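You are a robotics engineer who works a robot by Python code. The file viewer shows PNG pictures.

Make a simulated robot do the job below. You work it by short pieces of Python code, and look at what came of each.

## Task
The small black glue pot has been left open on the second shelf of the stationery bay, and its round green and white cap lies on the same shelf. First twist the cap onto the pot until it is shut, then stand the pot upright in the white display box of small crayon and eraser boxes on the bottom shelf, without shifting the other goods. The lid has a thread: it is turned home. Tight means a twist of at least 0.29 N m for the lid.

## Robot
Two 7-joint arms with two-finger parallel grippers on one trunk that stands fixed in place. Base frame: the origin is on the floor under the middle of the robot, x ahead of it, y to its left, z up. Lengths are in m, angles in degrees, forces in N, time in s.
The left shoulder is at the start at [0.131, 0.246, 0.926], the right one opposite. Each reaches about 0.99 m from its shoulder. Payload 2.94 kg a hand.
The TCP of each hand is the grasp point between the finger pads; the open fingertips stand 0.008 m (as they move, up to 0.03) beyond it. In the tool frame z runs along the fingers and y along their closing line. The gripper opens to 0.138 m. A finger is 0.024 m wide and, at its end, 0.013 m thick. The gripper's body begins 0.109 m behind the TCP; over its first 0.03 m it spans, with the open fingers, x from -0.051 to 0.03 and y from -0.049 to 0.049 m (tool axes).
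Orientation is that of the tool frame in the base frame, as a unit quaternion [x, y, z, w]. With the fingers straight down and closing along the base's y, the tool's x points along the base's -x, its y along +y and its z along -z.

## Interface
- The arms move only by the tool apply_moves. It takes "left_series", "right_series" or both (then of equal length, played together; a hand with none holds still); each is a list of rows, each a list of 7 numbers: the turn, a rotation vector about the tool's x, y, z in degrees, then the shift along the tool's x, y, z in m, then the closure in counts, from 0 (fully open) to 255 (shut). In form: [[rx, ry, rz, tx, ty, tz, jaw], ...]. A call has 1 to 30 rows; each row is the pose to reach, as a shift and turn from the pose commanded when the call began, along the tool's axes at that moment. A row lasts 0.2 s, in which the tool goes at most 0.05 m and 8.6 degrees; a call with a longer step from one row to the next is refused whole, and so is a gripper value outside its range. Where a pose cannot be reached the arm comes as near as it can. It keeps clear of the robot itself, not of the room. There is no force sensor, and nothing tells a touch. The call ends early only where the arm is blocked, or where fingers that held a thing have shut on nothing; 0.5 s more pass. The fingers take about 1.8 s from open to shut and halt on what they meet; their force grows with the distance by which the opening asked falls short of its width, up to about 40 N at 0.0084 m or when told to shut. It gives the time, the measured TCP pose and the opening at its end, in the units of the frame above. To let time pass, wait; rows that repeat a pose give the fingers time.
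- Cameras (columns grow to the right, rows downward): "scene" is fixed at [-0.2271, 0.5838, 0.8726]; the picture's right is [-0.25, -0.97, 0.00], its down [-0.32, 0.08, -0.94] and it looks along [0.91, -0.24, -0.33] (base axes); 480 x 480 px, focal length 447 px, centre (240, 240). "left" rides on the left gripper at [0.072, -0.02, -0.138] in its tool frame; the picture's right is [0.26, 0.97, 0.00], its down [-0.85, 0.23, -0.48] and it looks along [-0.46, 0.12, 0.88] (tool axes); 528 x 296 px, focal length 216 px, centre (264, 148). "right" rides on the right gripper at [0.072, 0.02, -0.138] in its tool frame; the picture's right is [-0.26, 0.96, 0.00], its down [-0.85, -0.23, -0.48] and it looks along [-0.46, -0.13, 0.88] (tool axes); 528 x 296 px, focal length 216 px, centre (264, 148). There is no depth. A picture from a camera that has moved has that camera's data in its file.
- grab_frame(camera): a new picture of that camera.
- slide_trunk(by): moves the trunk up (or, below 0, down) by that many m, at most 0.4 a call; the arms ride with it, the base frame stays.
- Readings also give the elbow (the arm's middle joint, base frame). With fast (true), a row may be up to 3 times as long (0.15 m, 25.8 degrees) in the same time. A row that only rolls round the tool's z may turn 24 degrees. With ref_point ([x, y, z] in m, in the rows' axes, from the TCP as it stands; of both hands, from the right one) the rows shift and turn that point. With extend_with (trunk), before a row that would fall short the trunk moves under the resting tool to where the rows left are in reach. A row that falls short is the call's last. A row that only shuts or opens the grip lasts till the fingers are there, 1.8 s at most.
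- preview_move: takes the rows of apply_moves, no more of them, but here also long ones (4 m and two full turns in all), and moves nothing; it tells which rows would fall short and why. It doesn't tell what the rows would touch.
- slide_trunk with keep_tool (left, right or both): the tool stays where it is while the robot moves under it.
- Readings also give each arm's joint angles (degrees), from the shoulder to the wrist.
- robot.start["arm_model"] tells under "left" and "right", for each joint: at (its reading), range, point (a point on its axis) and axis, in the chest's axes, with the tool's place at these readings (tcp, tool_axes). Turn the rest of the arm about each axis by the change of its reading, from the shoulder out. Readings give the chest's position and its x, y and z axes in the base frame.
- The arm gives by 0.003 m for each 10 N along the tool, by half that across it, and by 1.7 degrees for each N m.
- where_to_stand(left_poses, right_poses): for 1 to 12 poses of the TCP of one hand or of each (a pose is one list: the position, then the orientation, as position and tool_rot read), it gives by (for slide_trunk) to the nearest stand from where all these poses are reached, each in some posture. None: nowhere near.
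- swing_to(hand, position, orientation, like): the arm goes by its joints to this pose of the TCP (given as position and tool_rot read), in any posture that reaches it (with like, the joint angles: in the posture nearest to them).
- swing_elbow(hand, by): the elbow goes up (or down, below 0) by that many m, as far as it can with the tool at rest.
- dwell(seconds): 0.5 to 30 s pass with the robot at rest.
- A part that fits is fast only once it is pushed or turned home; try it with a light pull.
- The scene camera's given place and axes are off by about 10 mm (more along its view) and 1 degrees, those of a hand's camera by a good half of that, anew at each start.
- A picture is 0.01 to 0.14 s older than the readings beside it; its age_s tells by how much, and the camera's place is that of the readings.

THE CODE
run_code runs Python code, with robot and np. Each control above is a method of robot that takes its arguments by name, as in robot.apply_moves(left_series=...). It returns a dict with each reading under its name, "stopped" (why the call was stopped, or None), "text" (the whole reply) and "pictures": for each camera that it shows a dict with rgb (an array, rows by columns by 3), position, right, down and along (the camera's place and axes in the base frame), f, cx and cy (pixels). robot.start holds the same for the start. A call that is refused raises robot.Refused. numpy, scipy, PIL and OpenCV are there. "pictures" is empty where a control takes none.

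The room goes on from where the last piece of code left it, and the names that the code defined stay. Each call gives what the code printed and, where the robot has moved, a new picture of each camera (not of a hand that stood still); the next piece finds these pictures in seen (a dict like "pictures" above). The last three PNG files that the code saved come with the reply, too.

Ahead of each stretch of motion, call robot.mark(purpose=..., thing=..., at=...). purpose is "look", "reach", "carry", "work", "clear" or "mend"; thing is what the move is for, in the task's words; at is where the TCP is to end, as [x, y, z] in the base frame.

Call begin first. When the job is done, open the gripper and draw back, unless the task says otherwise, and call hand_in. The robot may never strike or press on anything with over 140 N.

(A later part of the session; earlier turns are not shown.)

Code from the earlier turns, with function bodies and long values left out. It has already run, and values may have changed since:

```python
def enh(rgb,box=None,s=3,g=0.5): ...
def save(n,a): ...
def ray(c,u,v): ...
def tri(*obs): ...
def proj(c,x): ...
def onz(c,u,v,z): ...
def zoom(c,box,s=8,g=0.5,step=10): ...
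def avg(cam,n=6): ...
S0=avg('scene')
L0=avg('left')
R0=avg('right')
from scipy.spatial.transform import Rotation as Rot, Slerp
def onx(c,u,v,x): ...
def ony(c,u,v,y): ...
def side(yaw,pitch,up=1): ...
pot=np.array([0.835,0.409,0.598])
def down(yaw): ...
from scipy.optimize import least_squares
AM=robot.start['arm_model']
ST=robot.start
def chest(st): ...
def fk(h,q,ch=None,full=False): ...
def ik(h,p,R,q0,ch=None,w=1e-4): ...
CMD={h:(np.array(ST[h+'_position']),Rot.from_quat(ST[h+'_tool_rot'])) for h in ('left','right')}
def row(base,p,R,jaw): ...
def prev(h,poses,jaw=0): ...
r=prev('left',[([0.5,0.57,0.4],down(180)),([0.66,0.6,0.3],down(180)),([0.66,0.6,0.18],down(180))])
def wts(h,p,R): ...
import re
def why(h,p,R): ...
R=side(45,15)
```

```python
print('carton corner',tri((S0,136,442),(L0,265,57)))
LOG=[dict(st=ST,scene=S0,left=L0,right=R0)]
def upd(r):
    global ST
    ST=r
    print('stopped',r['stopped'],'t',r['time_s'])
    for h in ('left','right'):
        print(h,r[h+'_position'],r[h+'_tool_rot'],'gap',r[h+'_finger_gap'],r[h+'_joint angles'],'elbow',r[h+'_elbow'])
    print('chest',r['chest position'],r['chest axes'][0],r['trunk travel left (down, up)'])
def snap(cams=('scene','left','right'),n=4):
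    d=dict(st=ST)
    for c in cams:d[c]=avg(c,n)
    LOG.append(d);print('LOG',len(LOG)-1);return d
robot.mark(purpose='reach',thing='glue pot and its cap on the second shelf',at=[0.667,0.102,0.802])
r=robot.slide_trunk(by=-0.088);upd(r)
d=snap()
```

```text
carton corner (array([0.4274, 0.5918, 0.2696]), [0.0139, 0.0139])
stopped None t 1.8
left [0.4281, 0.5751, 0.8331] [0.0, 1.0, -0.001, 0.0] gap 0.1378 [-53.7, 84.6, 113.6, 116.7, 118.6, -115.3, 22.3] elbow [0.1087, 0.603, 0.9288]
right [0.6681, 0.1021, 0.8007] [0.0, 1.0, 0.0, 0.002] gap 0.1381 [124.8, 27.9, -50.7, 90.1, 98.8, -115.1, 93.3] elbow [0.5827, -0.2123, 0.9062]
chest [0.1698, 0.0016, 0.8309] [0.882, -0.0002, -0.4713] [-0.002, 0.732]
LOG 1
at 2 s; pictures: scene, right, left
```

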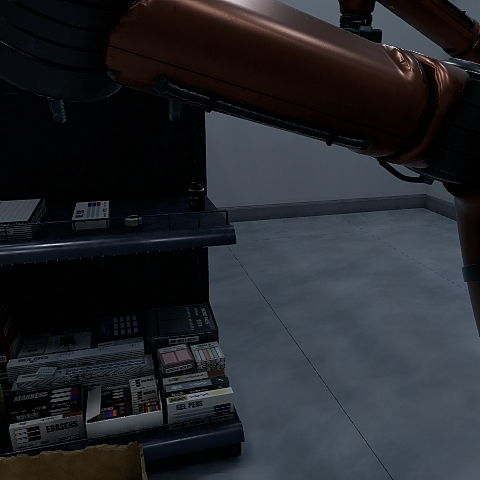

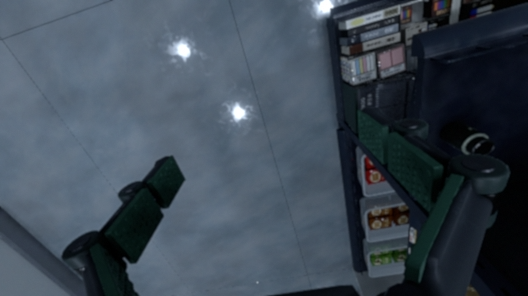

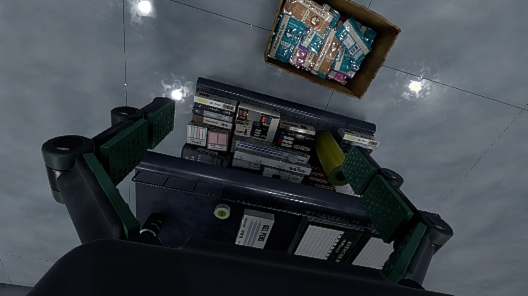

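```python
def ike(h,p,R,q0,ez,ch=None):
    rg=np.array(AM[h]['range']);q0=np.clip(np.array(q0,float),rg[:,0]+.01,rg[:,1]-.01)
    def f(q):
        a,b,pp=fk(h,q,ch,True);return np.r_[a-p,0.2*(b*R.inv()).as_rotvec(),0.02*(pp[3][2]-ez)]
    s=least_squares(f,q0,bounds=(rg[:,0],rg[:,1]),x_scale=57.)
    return s.x,round(np.linalg.norm(s.fun[:6]),4),fk(h,s.x,ch,True)[2][3].round(3)
def tilt(t,yaw=180): return Rot.from_euler('y',-t,degrees=True)*down(yaw)
print(tilt(30).as_matrix()[:,2])
for n,p,R in (('cap',[0.763,0.567,0.6],down(180)),('pre',[0.60,0.567,0.66],tilt(30)),('in',[0.73,0.567,0.65],tilt(30)),('work',[0.65,0.22,0.59],down(180))):
    for ez in (0.72,0.78,0.84):
        q,e,el=ike('left',np.array(p),R,[60,40,-40,70,50,-100,0],ez);print(n,q.round(),e,el)
for yaw in (45,55,65):
  for ez in (0.65,0.72,0.8,0.88):
    R=side(yaw,15)
    for b in (0.012,0.15):
        q,e,el=ike('right',pot-R.as_matrix()[:,2]*b,R,[100,0,-30,70,90,-20,-80],ez);print(yaw,b,q.round(),e,el)
```

```text
[ 0.5        0.        -0.8660254]
cap [  67.   66.   -7.   78.   64. -115.   11.] 0.0 [0.432 0.533 0.724]
cap [  70.   77.  -24.   79.   79. -104.   15.] 0.0 [0.413 0.56  0.78 ]
cap [ 83.  86. -48.  80.  91. -93.  16.] 0.0 [0.404 0.568 0.84 ]
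pre [ -0.  70.  50. 129.  76. -88.  23.] 0.0 [0.155 0.61  0.72 ]
pre [-14.  76.  55. 128.  79. -77.  25.] 0.0 [0.132 0.619 0.78 ]
pre [-30.  81.  63. 128.  82. -67.  26.] 0.0 [0.119 0.62  0.84 ]
in [ 29.  75.  21. 110.  69. -87.  21.] 0.0 [0.279 0.602 0.72 ]
in [ 21.  85.  20. 110.  75. -76.  24.] 0.0 [0.259 0.618 0.78 ]
in [ 10.  94.  22. 110.  81. -65.  27.] 0.0 [0.248 0.621 0.84 ]
work [  74.   62.  -31.  127.   84. -112.   74.] 0.0 [0.467 0.501 0.72 ]
work [  82.   70.  -43.  128.   89. -101.   74.] 0.0 [0.465 0.52  0.78 ]
work [ 95.  76. -60. 128.  92. -91.  74.] 0.0 [0.463 0.527 0.84 ]
45 0.012 [  92.   -1.  -67.   58.  -11.  -32. -107.] 0.0 [ 0.513 -0.098  0.65 ]
45 0.15 [  89.   18.  -75.   97.   -9.  -53. -103.] 0.0 [ 0.545 -0.217  0.65 ]
45 0.012 [105.   5. -89.  58. -10. -32. -79.] 0.0 [ 0.551 -0.108  0.72 ]
45 0.15 [101.  22. -87.  98.  -8. -53. -87.] 0.0 [ 0.575 -0.221  0.72 ]
45 0.012 [ 119.    5. -113.   59.   -9.  -32.  -50.] 0.0 [ 0.561 -0.089  0.8  ]
45 0.15 [ 114.   24. -101.   98.   -8.  -53.  -69.] 0.0 [ 0.591 -0.206  0.8  ]
45 0.012 [ 136.   -3. -142.   58.   -8.  -31.  -12.] 0.0 [ 0.528 -0.027  0.88 ]
45 0.15 [ 127.   21. -116.   98.   -8.  -53.  -50.] 0.0 [ 0.586 -0.173  0.88 ]
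55 0.012 [  91.    2.  -65.   59.    2.  -21. -123.] 0.0 [ 0.521 -0.116  0.65 ]
55 0.15 [  87.   24.  -71.   97.   -1.  -38. -114.] 0.0 [ 0.546 -0.256  0.65 ]
55 0.012 [104.   8. -88.  55. -18. -16. -76.] 0.0 [ 0.557 -0.127  0.72 ]
55 0.15 [ 99.  28. -84.  96.  -9. -35. -91.] 0.0 [ 0.575 -0.263  0.72 ]
55 0.012 [ 118.    8. -111.   52.  -38.  -17.  -27.] 0.0 [ 0.568 -0.105  0.8  ]
55 0.15 [ 112.   30. -100.   94.  -17.  -35.  -66.] 0.0 [ 0.592 -0.251  0.8  ]
55 0.012 [ 136.   -2. -145.   51.  -40.  -25.   17.] 0.0 [ 0.533 -0.036  0.88 ]
55 0.15 [ 126.   28. -116.   93.  -25.  -36.  -41.] 0.0 [ 0.591 -0.216  0.88 ]
65 0.012 [  91.    3.  -57.   61.   38.  -19. -165.] 0.0 [ 0.523 -0.12   0.65 ]
65 0.15 [  86.   26.  -65.   95.   21.  -26. -138.] 0.0 [ 0.544 -0.276  0.65 ]
65 0.012 [100.   8. -80.  50. -16.  -0. -88.] 0.0 [ 0.552 -0.131  0.702]
65 0.15 [  97.   32.  -81.   90.   -3.  -17. -100.] 0.0 [ 0.573 -0.287  0.72 ]
65 0.012 [101.   8. -80.  50. -16.  -0. -88.] 0.0001 [ 0.552 -0.131  0.702]
65 0.15 [111.  34. -97.  83. -45. -12. -43.] 0.0 [ 0.591 -0.274  0.8  ]
65 0.012 [101.   8. -80.  50. -16.  -0. -88.] 0.0002 [ 0.552 -0.131  0.702]
65 0.15 [ 125.   31. -113.   81.  -62.  -19.   -9.] 0.0 [ 0.592 -0.237  0.88 ]
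at 2 s; pictures: none, as the robot has not moved
```

```python
BOXES={'sh2':([0.668,0.358,0.535],[1.03,1.3,0.574]),'rail':([0.694,0.362,0.57],[0.70,1.3,0.608]),'sh3':([0.665,0.358,0.942],[1.03,1.3,1.15]),'back':([1.0,0.358,0],[1.1,1.3,2]),'goods':([0.60,0.358,0],[1.03,1.3,0.24]),'carton':([0.1,0.57,0],[0.5,1.0,0.29]),'roll':([0.62,0.82,0],[0.72,0.92,0.5])}
def bdist(P,b):
    d=np.maximum(np.maximum(np.array(b[0])-P,P-np.array(b[1])),0);return np.linalg.norm(d,axis=1)
def body(h,q,gap=0.138,ch=None):
    p,R,pp=fk(h,q,ch,True);S=[]
    tip=0.008+0.022*np.sqrt(max(0,1-(gap/0.138)**2))
    for s in (-1,1):
        for x in (-0.006,0.006):
            S+=[([x,s*(gap/2+0.0065),tip-0.006],0.007,'tip'),([x,s*(gap/2+0.0065),tip-0.02],0.007,'tip')]
        S+=[([0,s*(gap/2+0.012),tip-0.035],0.016,'kn1'),([0,s*(gap/2+0.012),tip-0.075],0.02,'kn2')]
    S+=[([-0.01,0,-0.15],0.06,'body'),([0,0,-0.2],0.055,'body'),([0.072,-0.02 if h=='left' else 0.02,-0.15],0.035,'cam')]
    C=[p+R.apply(s[0]) for s in S];rad=[s[1] for s in S];nm=[s[2] for s in S]
    for t in np.linspace(0,1,8):
        C.append(pp[5]*(1-t)+pp[3]*t);rad.append(0.05+0.015*t);nm.append('fore%.1f'%t)
    return np.array(C),np.array(rad),nm
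def clear(h,q,gap=0.138,skip=()):
    C,rad,nm=body(h,q,gap);best=(9,)
    for k,b in BOXES.items():
        if k in skip: continue
        d=bdist(C,b)-rad;i=d.argmin()
        if d[i]<best[0]:best=(round(float(d[i]),3),k,nm[i])
    return best
RG=side(52,15)
pR=pot-RG.as_matrix()[:,2]*0.18
qR,e,el=ike('right',pR,RG,[105,27,-90,97,-10,-42,-82],0.77);print(pR,qR.round(),el)
for t in np.linspace(0,1,11):
    q=np.array(ST['right_joint angles'])*(1-t)+qR*t;p,R=fk('right',q);print(p.round(3),R.as_matrix()[:,2].round(2),clear('right',q))
pL=np.array([0.66,0.567,0.675]);RL=tilt(30)
qL,e,el=ike('left',pL,RL,[0,75,40,120,75,-80,23],0.77);print(qL.round(),el)
for t in np.linspace(0,1,11):
    q=np.array(ST['left_joint angles'])*(1-t)+qL*t;p,R=fk('left',q);print(p.round(3),R.as_matrix()[:,2].round(2),clear('left',q))
CMD={h:(np.array(ST[h+'_position']),Rot.from_quat(ST[h+'_tool_rot'])) for h in ('left','right')}
print(prev('left',[(pL,RL),([0.75,0.567,0.645],tilt(25)),([0.763,0.567,0.61],tilt(0)),([0.763,0.567,0.6],tilt(0))])['text'])
```

```text
[0.727957   0.27199121 0.64458743] [106.  32. -94. 103. -12. -43. -78.] [ 0.587 -0.271  0.77 ]
[0.667 0.102 0.803] [ 0. -0. -1.] (0.169, 'sh3', 'kn2')
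[0.713 0.116 0.776] [ 0.16  0.05 -0.99] (0.173, 'sh3', 'kn2')
[0.757 0.127 0.756] [ 0.32  0.08 -0.94] (0.182, 'sh3', 'body')
[0.795 0.138 0.743] [ 0.47  0.12 -0.87] (0.18, 'sh3', 'body')
[0.825 0.151 0.734] [ 0.6   0.17 -0.78] (0.18, 'sh3', 'body')
[0.843 0.166 0.728] [ 0.71  0.23 -0.67] (0.184, 'sh3', 'body')
[0.849 0.186 0.722] [ 0.77  0.31 -0.55] (0.181, 'back', 'tip')
[0.84  0.208 0.713] [ 0.79  0.41 -0.44] (0.17, 'sh3', 'kn2')
[0.817 0.232 0.698] [ 0.77  0.53 -0.35] (0.176, 'sh3', 'kn2')
[0.779 0.255 0.675] [ 0.7   0.65 -0.29] (0.102, 'rail', 'tip')
[0.728 0.272 0.645] [ 0.59  0.76 -0.26] (0.052, 'rail', 'tip')
[  4.  80.  41. 120.  78. -82.  25.] [0.201 0.622 0.77 ]
[0.427 0.576 0.833] [ 0.  0. -1.] (0.168, 'sh3', 'body')
[0.445 0.586 0.814] [ 0.05 -0.   -1.  ] (0.159, 'sh3', 'body')
[0.463 0.595 0.795] [ 0.11 -0.   -0.99] (0.148, 'sh3', 'body')
[0.483 0.601 0.776] [ 0.16 -0.   -0.99] (0.137, 'sh3', 'body')
[0.505 0.606 0.757] [ 0.21 -0.   -0.98] (0.126, 'sh3', 'body')
[0.528 0.607 0.739] [ 0.26  0.   -0.97] (0.115, 'sh3', 'body')
[0.552 0.606 0.723] [ 0.31  0.   -0.95] (0.107, 'sh3', 'body')
[0.578 0.601 0.708] [ 0.36  0.01 -0.93] (0.099, 'sh3', 'body')
[0.604 0.593 0.695] [ 0.4   0.01 -0.91] (0.094, 'sh3', 'body')
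[0.632 0.582 0.684] [ 0.45  0.   -0.89] (0.087, 'rail', 'tip')
[0.66  0.567 0.675] [ 0.5  -0.   -0.87] (0.066, 'rail', 'tip')
every row is in reach
at 2 s; pictures: scene
```

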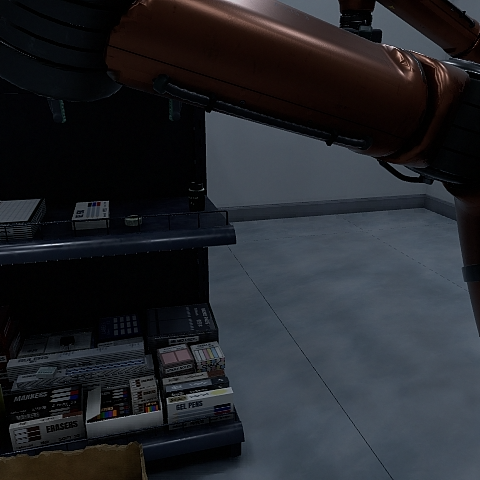

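```python
def fl(a): return [float(x) for x in a]
robot.mark(purpose='reach',thing='small black glue pot',at=fl(pR))
r=robot.swing_to(hand='right',position=fl(pR),orientation=fl(RG.as_quat()),like=fl(qR));upd(r)
CMD['right']=(pR,RG)
d=snap()
save('a.png',enh(d['scene']['rgb'],s=2.4));save('b.png',enh(d['right']['rgb']));save('c.png',enh(d['left']['rgb']))
```

```text
stopped None t 6.9
left [0.4275, 0.5762, 0.8317] [0.0, 1.0, -0.001, 0.0] gap 0.1378 [-53.7, 84.5, 113.3, 116.8, 118.5, -115.2, 22.2] elbow [0.1105, 0.6044, 0.928]
right [0.7275, 0.2728, 0.6445] [0.714, 0.347, 0.546, -0.268] gap 0.1381 [105.5, 31.6, -93.1, 102.9, -11.4, -43.6, -78.7] elbow [0.5856, -0.2699, 0.7646]
chest [0.1694, 0.0014, 0.8313] [0.8824, -0.0002, -0.4705] [-0.002, 0.732]
LOG 2
at 7 s; pictures: scene, right, a.png, b.png, c.png
```

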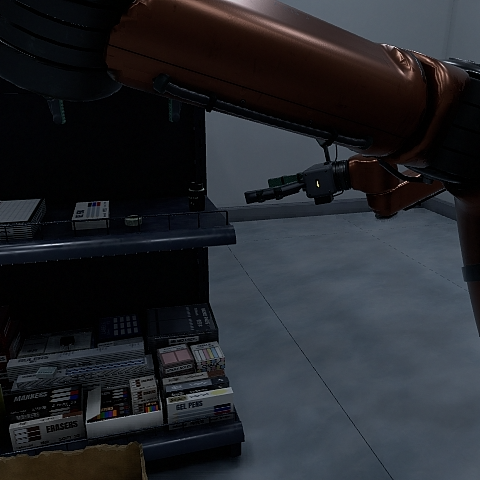

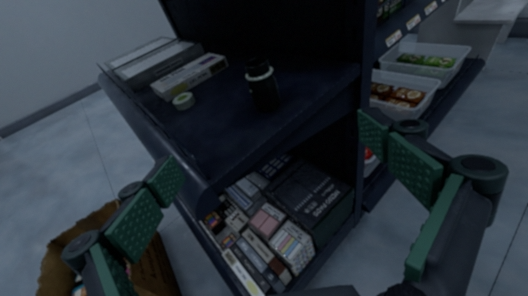

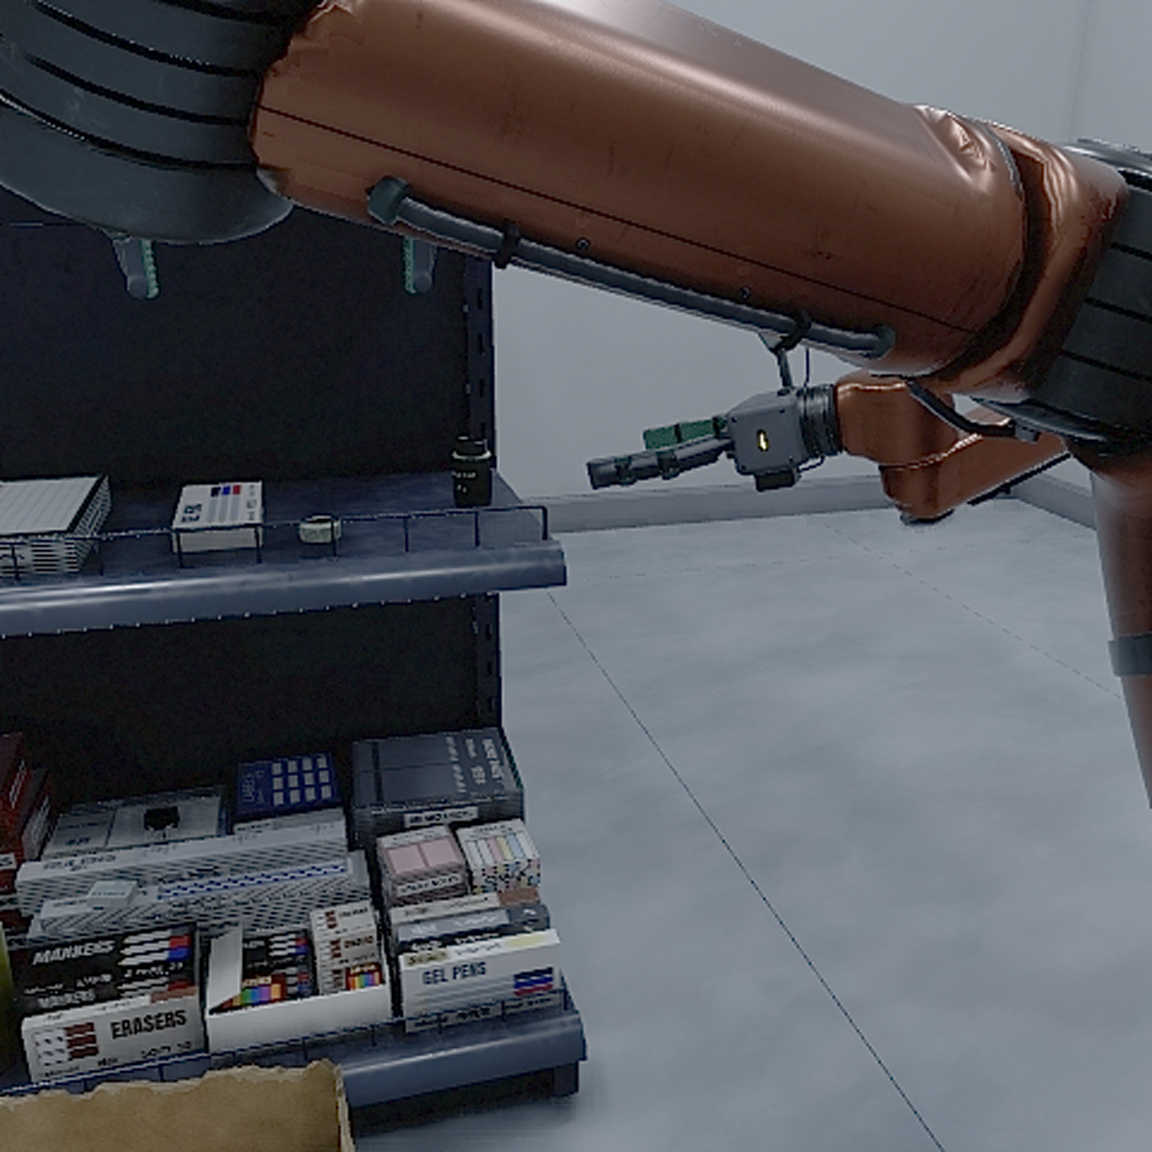

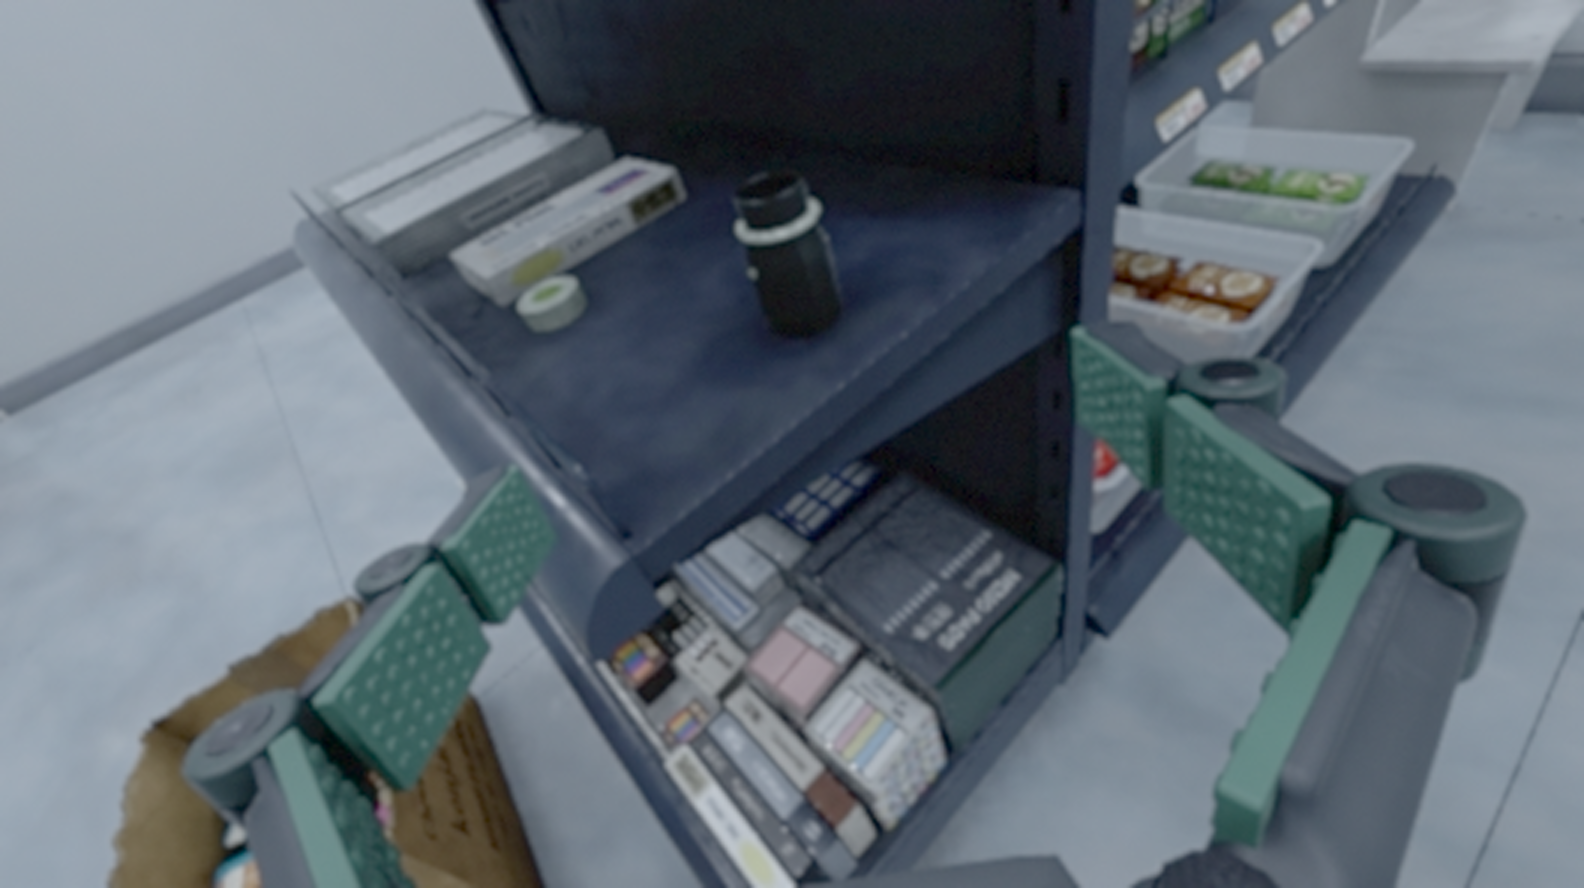

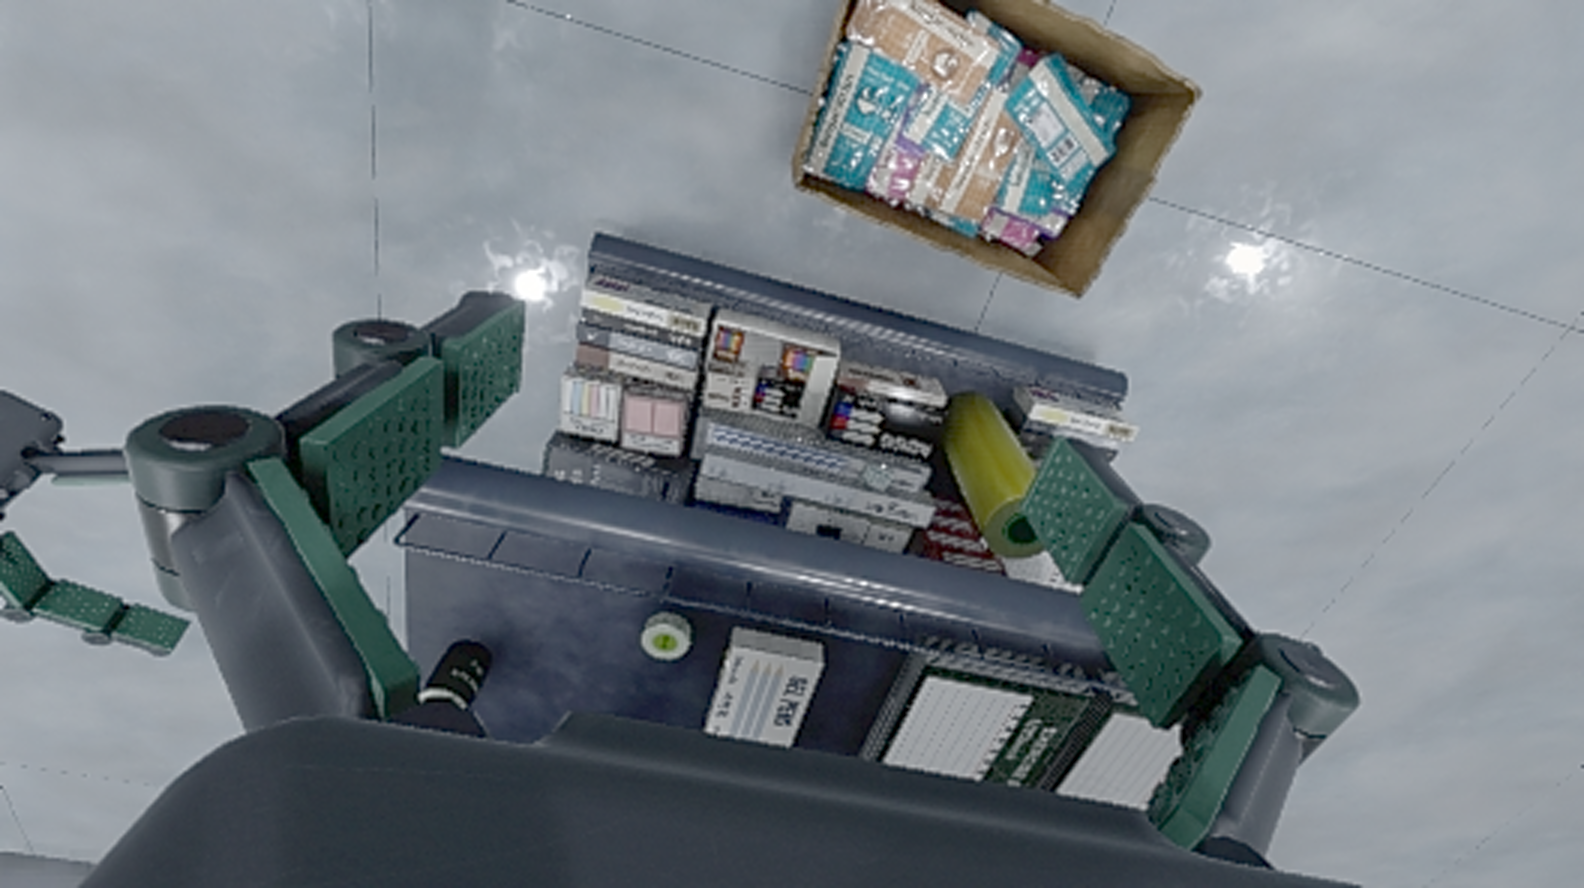

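```python
pL=np.array([0.68,0.567,0.675]);RL=tilt(28)
qL,e,el=ike('left',pL,RL,[0,75,40,120,75,-80,23],0.83);print(qL.round(),el)
print(min(clear('left',np.array(ST['left_joint angles'])*(1-t)+qL*t) for t in np.linspace(0,1,21)))
qL2,e,el=ike('left',pL,RL,[0,75,40,120,75,-80,23],0.74);print(qL2.round(),el)
for ez in (0.72,0.74,0.76):
  q=qL2
  for p,R in ((pL,RL),([0.745,0.567,0.65],tilt(20)),([0.763,0.567,0.62],tilt(0)),([0.763,0.567,0.6],tilt(0)),([0.745,0.55,0.66],tilt(20)),([0.66,0.4,0.66],tilt(10)),([0.65,0.22,0.62],tilt(0))):
    q,e,el=ike('left',np.array(p),R,q,ez);print(q.round(),el,clear('left',q,0.07,('sh2','rail')))
```

```text
[ -2.  90.  41. 115.  83. -74.  26.] [0.212 0.625 0.83 ]
(0.058, 'rail', 'tip')
[ 19.  77.  32. 116.  75. -90.  23.] [0.243 0.613 0.74 ]
[ 23.  74.  32. 116.  73. -94.  22.] [0.253 0.607 0.72 ] (0.063, 'sh3', 'fore0.0')
[  46.   73.   11.  101.   68. -101.   18.] [0.343 0.582 0.72 ] (0.001, 'sh3', 'fore0.0')
[  69.   68.  -10.   78.   67. -115.   12.] [0.432 0.538 0.742] (0.015, 'sh3', 'fore0.0')
[  67.   66.   -7.   78.   63. -115.   10.] [0.432 0.532 0.724] (0.035, 'sh3', 'fore0.0')
[  48.   72.   10.  103.   69. -103.   20.] [0.349 0.579 0.72 ] (-0.009, 'sh3', 'fore0.0')
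[  52.   72.    4.  126.   82. -115.   49.] [0.364 0.574 0.725] (0.007, 'sh3', 'fore0.0')
[  77.   62.  -28.  127.   88. -115.   75.] [0.474 0.498 0.732] (0.084, 'sh3', 'fore0.3')
[ 19.  77.  32. 116.  75. -90.  23.] [0.243 0.613 0.74 ] (0.063, 'sh3', 'fore0.0')
[ 44.  77.   9. 101.  72. -97.  19.] [0.333 0.591 0.74 ] (0.001, 'sh3', 'fore0.0')
[  69.   68.  -10.   78.   67. -115.   12.] [0.432 0.538 0.742] (0.015, 'sh3', 'fore0.0')
[  67.   69.  -12.   79.   68. -112.   12.] [0.425 0.543 0.74 ] (0.035, 'sh3', 'fore0.0')
[ 46.  76.   8. 103.  72. -99.  22.] [0.339 0.589 0.74 ] (-0.009, 'sh3', 'fore0.0')
[  51.   75.    3.  126.   83. -112.   49.] [0.358 0.581 0.74 ] (0.007, 'sh3', 'fore0.0')
[  78.   63.  -30.  127.   89. -113.   75.] [0.474 0.501 0.74 ] (0.082, 'sh3', 'fore0.3')
[ 15.  80.  33. 116.  77. -87.  24.] [0.234 0.618 0.76 ] (0.063, 'sh3', 'fore0.0')
[ 43.  80.   6. 101.  75. -93.  21.] [0.325 0.598 0.76 ] (0.001, 'sh3', 'fore0.0')
[  70.   72.  -15.   79.   72. -111.   13.] [0.424 0.548 0.76 ] (0.015, 'sh3', 'fore0.0')
[  68.   73.  -18.   79.   74. -108.   14.] [0.418 0.553 0.76 ] (0.035, 'sh3', 'fore0.0')
[ 45.  80.   6. 103.  75. -95.  23.] [0.331 0.596 0.76 ] (-0.009, 'sh3', 'fore0.0')
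[  51.   79.    1.  126.   85. -108.   50.] [0.351 0.588 0.76 ] (0.007, 'sh3', 'fore0.0')
[  80.   66.  -34.  127.   90. -110.   75.] [0.472 0.509 0.76 ] (0.077, 'sh3', 'fore0.3')
at 7 s; pictures: none, as the robot has not moved
```

```python
pL=np.array([0.68,0.565,0.668]);RL=tilt(30)
qL,e,el=ike('left',pL,RL,[0,75,40,120,75,-80,23],0.75)
print(min(clear('left',np.array(ST['left_joint angles'])*(1-t)+qL*t) for t in np.linspace(0,1,21)))
robot.mark(purpose='reach',thing='round green and white cap',at=fl(pL))
r=robot.swing_to(hand='left',position=fl(pL),orientation=fl(RL.as_quat()),like=fl(qL));upd(r)
CMD['left']=(pL,RL)
d=snap()
save('b.png',enh(d['right']['rgb']));save('c.png',enh(d['left']['rgb']))
```

```text
(0.051, 'rail', 'tip')
stopped None t 11.1
left [0.6796, 0.565, 0.6673] [-0.001, 0.966, -0.001, 0.258] gap 0.1378 [13.5, 78.5, 34.0, 117.8, 74.4, -84.8, 24.1] elbow [0.2262, 0.616, 0.7494]
right [0.7274, 0.2727, 0.6432] [0.714, 0.347, 0.546, -0.268] gap 0.1381 [105.4, 31.5, -93.1, 102.7, -11.5, -43.5, -78.6] elbow [0.5839, -0.2697, 0.765]
chest [0.1686, -0.0001, 0.8322] [0.8828, -0.0002, -0.4698] [-0.002, 0.732]
LOG 3
at 11 s; pictures: scene, left, b.png, c.png
```

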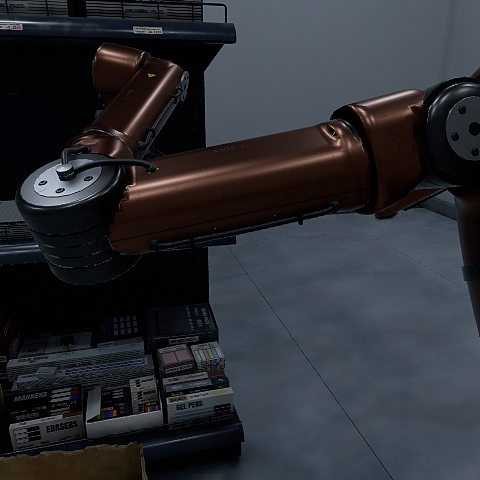

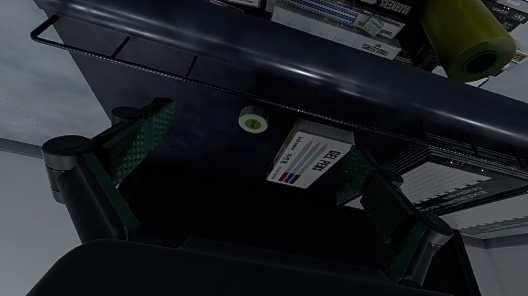

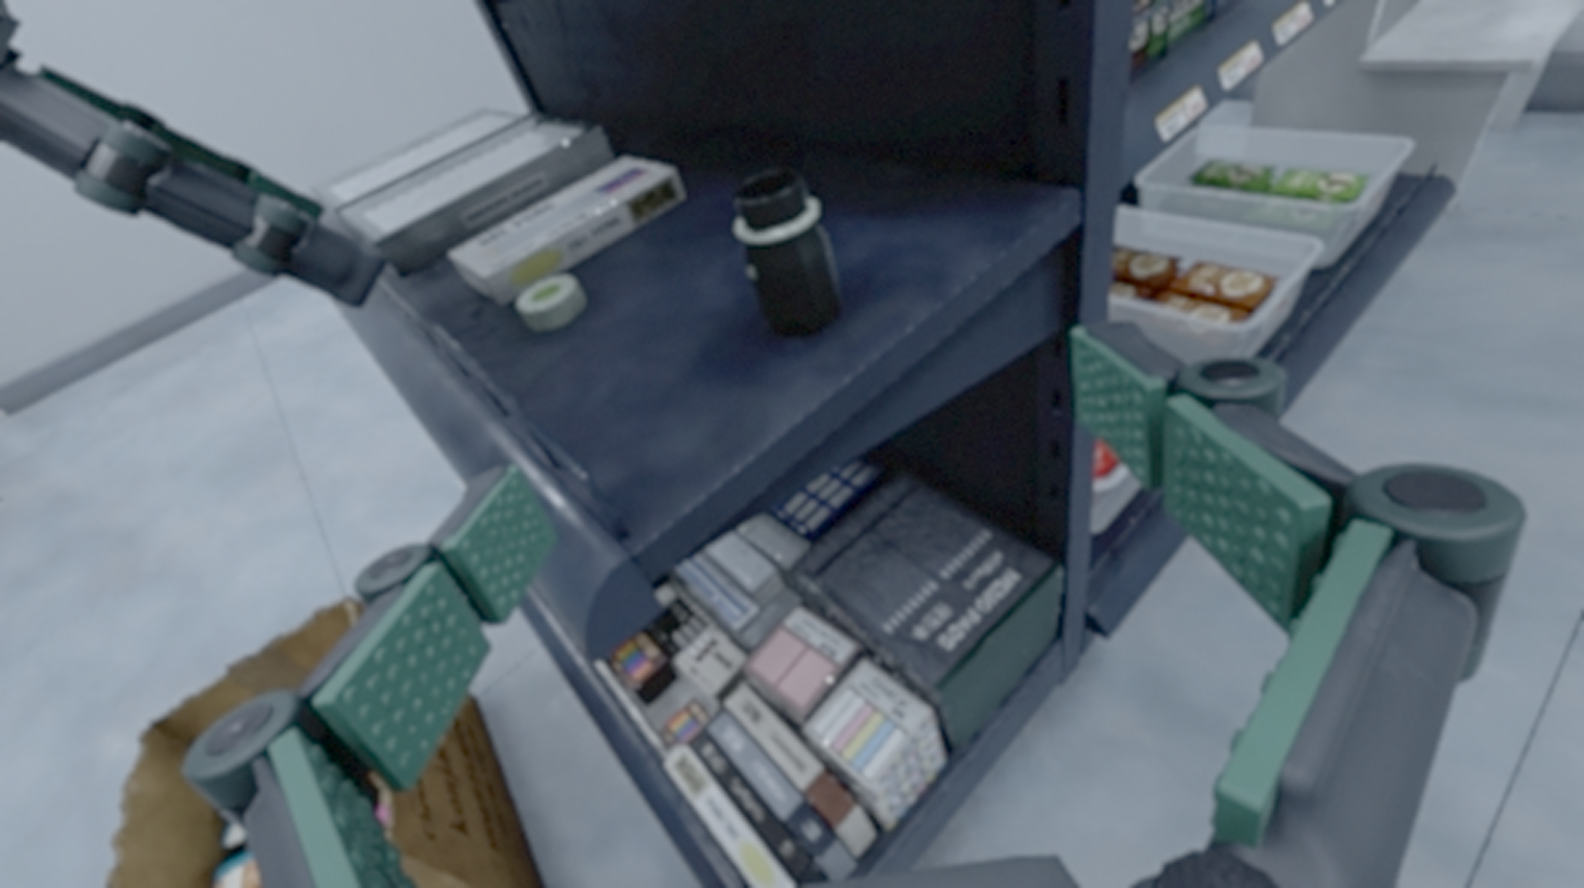

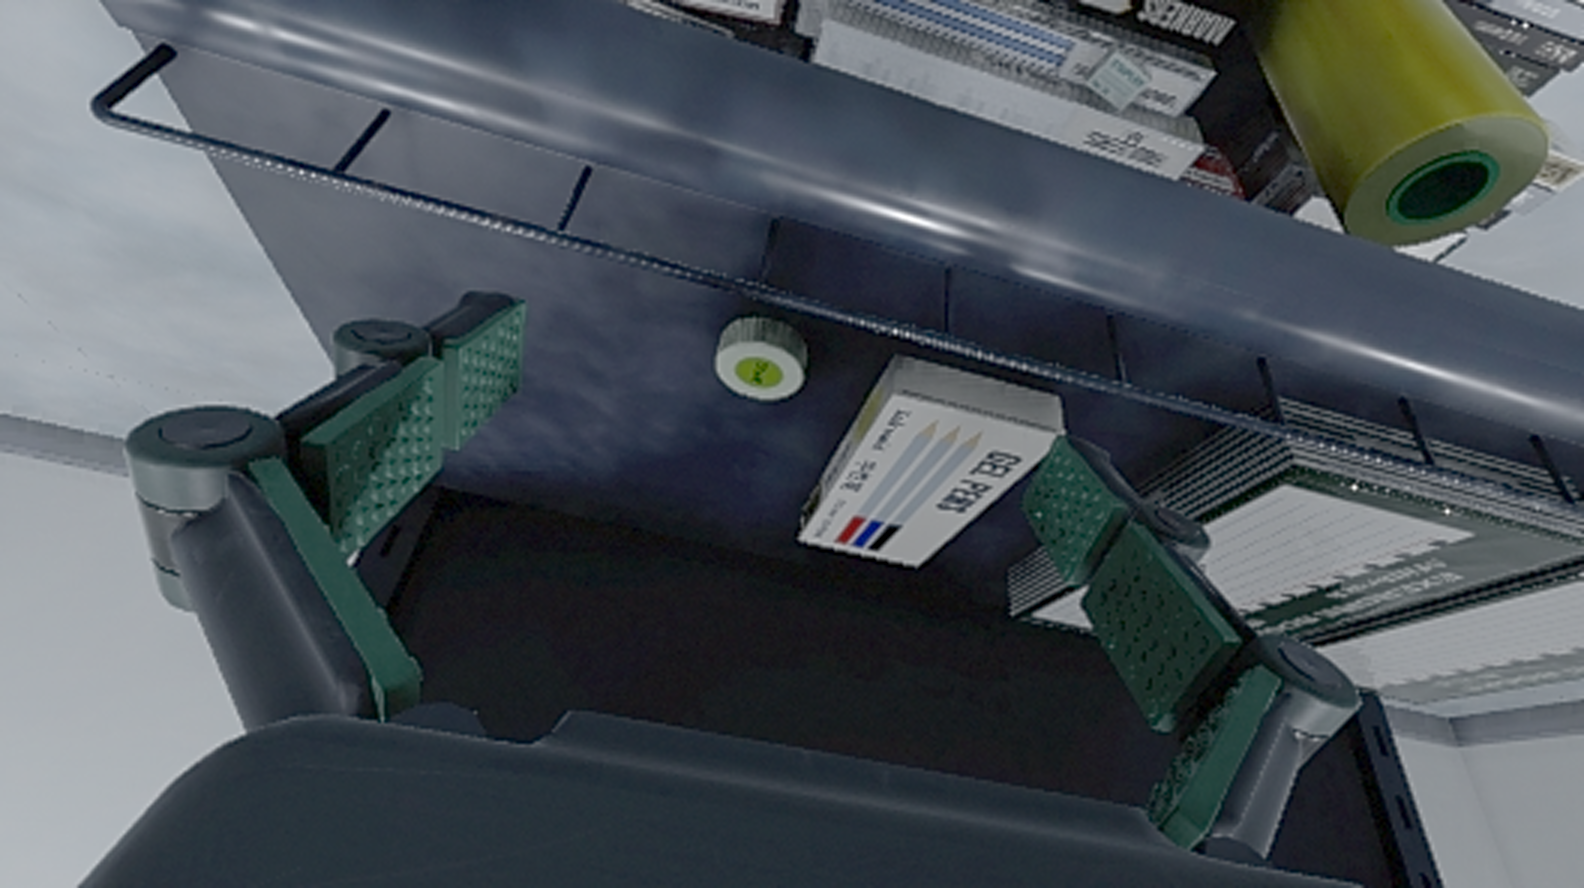

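```python
L3=avg('left',8);R3=avg('right',8);LOG[3]['left']=L3;LOG[3]['right']=R3
Lm=dict(L3);Lm['rgb']=(LOG[0]['left']['rgb']+LOG[1]['left']['rgb']+LOG[2]['left']['rgb'])/3
save('a.png',zoom(Lm,(35,85,185,205),8,g=0.45))
save('b.png',zoom(Lm,(320,135,470,255),8,g=0.45))
save('c.png',zoom(L3,(225,85,375,205),8,g=0.45))
```

```text
at 11 s; pictures: a.png, b.png, c.png
```

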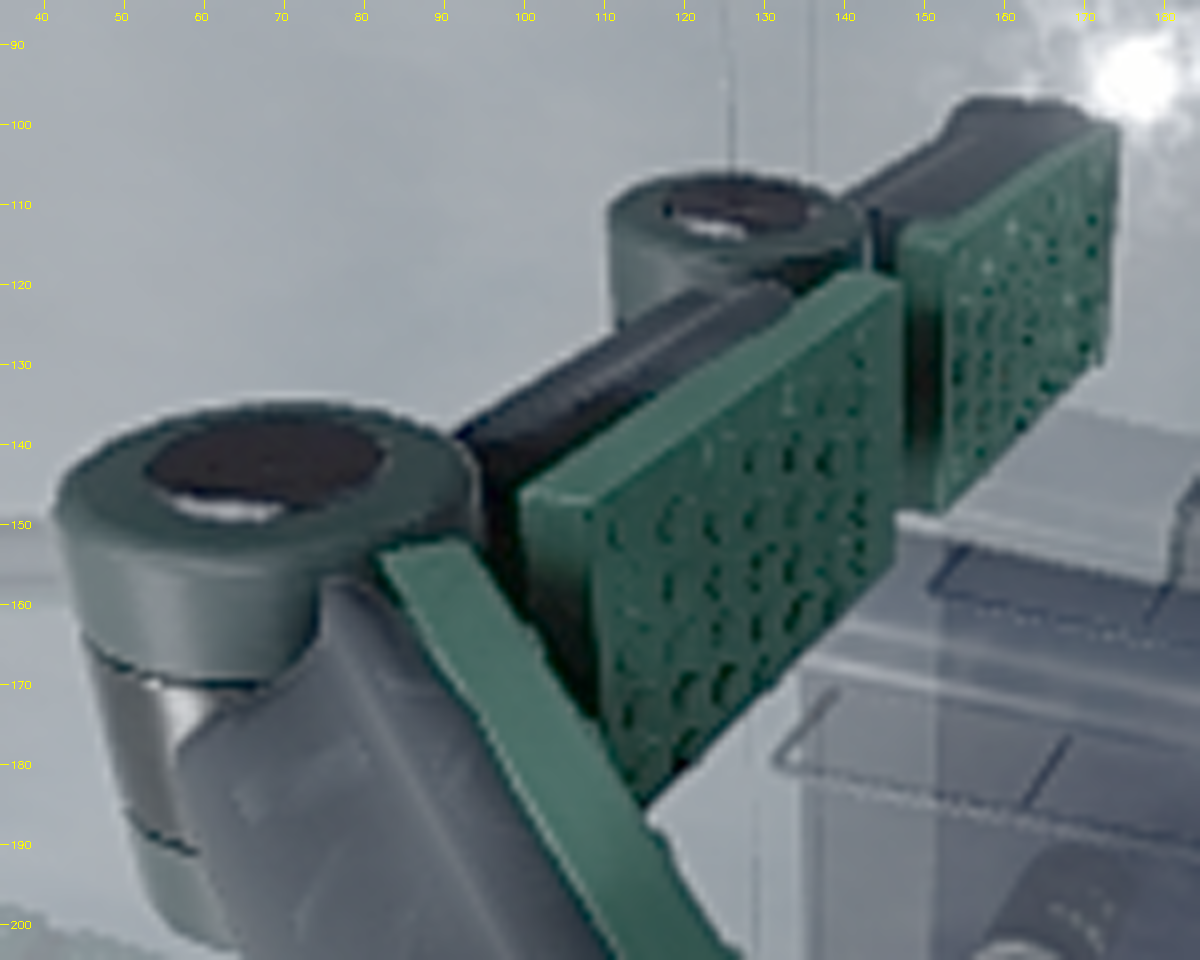

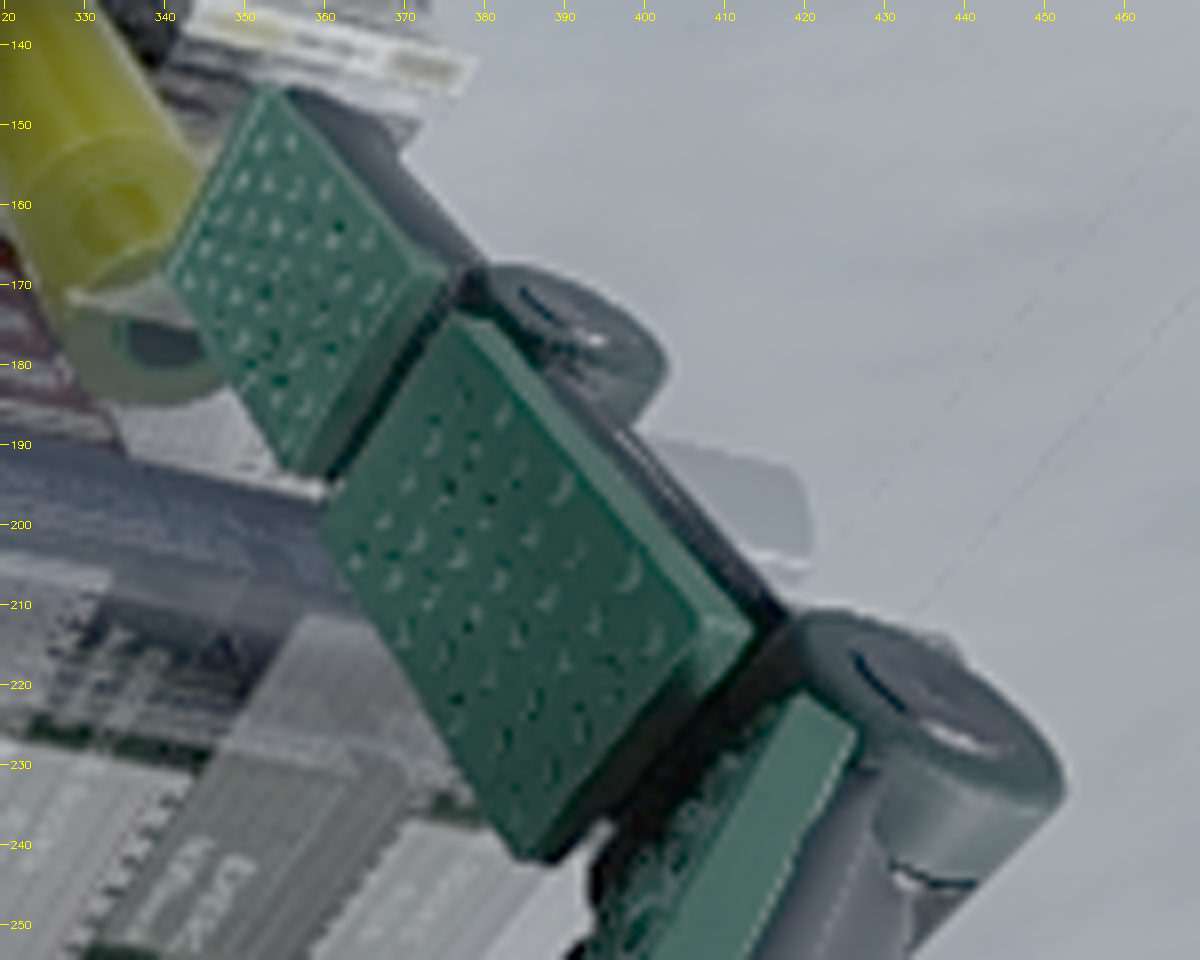

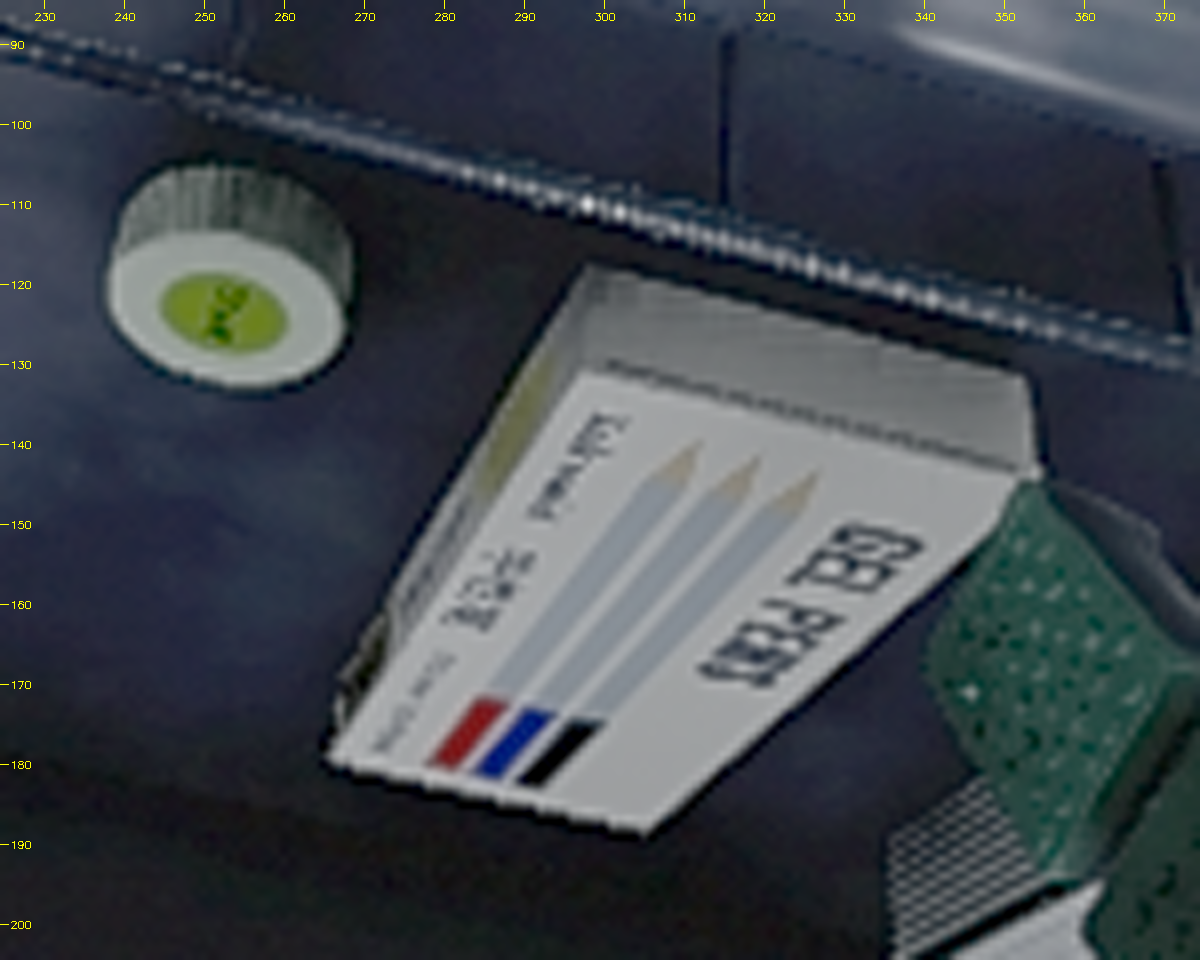

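```python
Rm=dict(R3);Rm['rgb']=(LOG[2]['right']['rgb']+LOG[3]['right']['rgb'])/2
save('a.png',zoom(Rm,(50,145,200,275),8,g=0.55))
save('b.png',zoom(Rm,(345,95,515,220),8,g=0.55))
save('c.png',zoom(R3,(140,40,300,130),9,g=0.45))
```

```text
at 11 s; pictures: a.png, b.png, c.png
```

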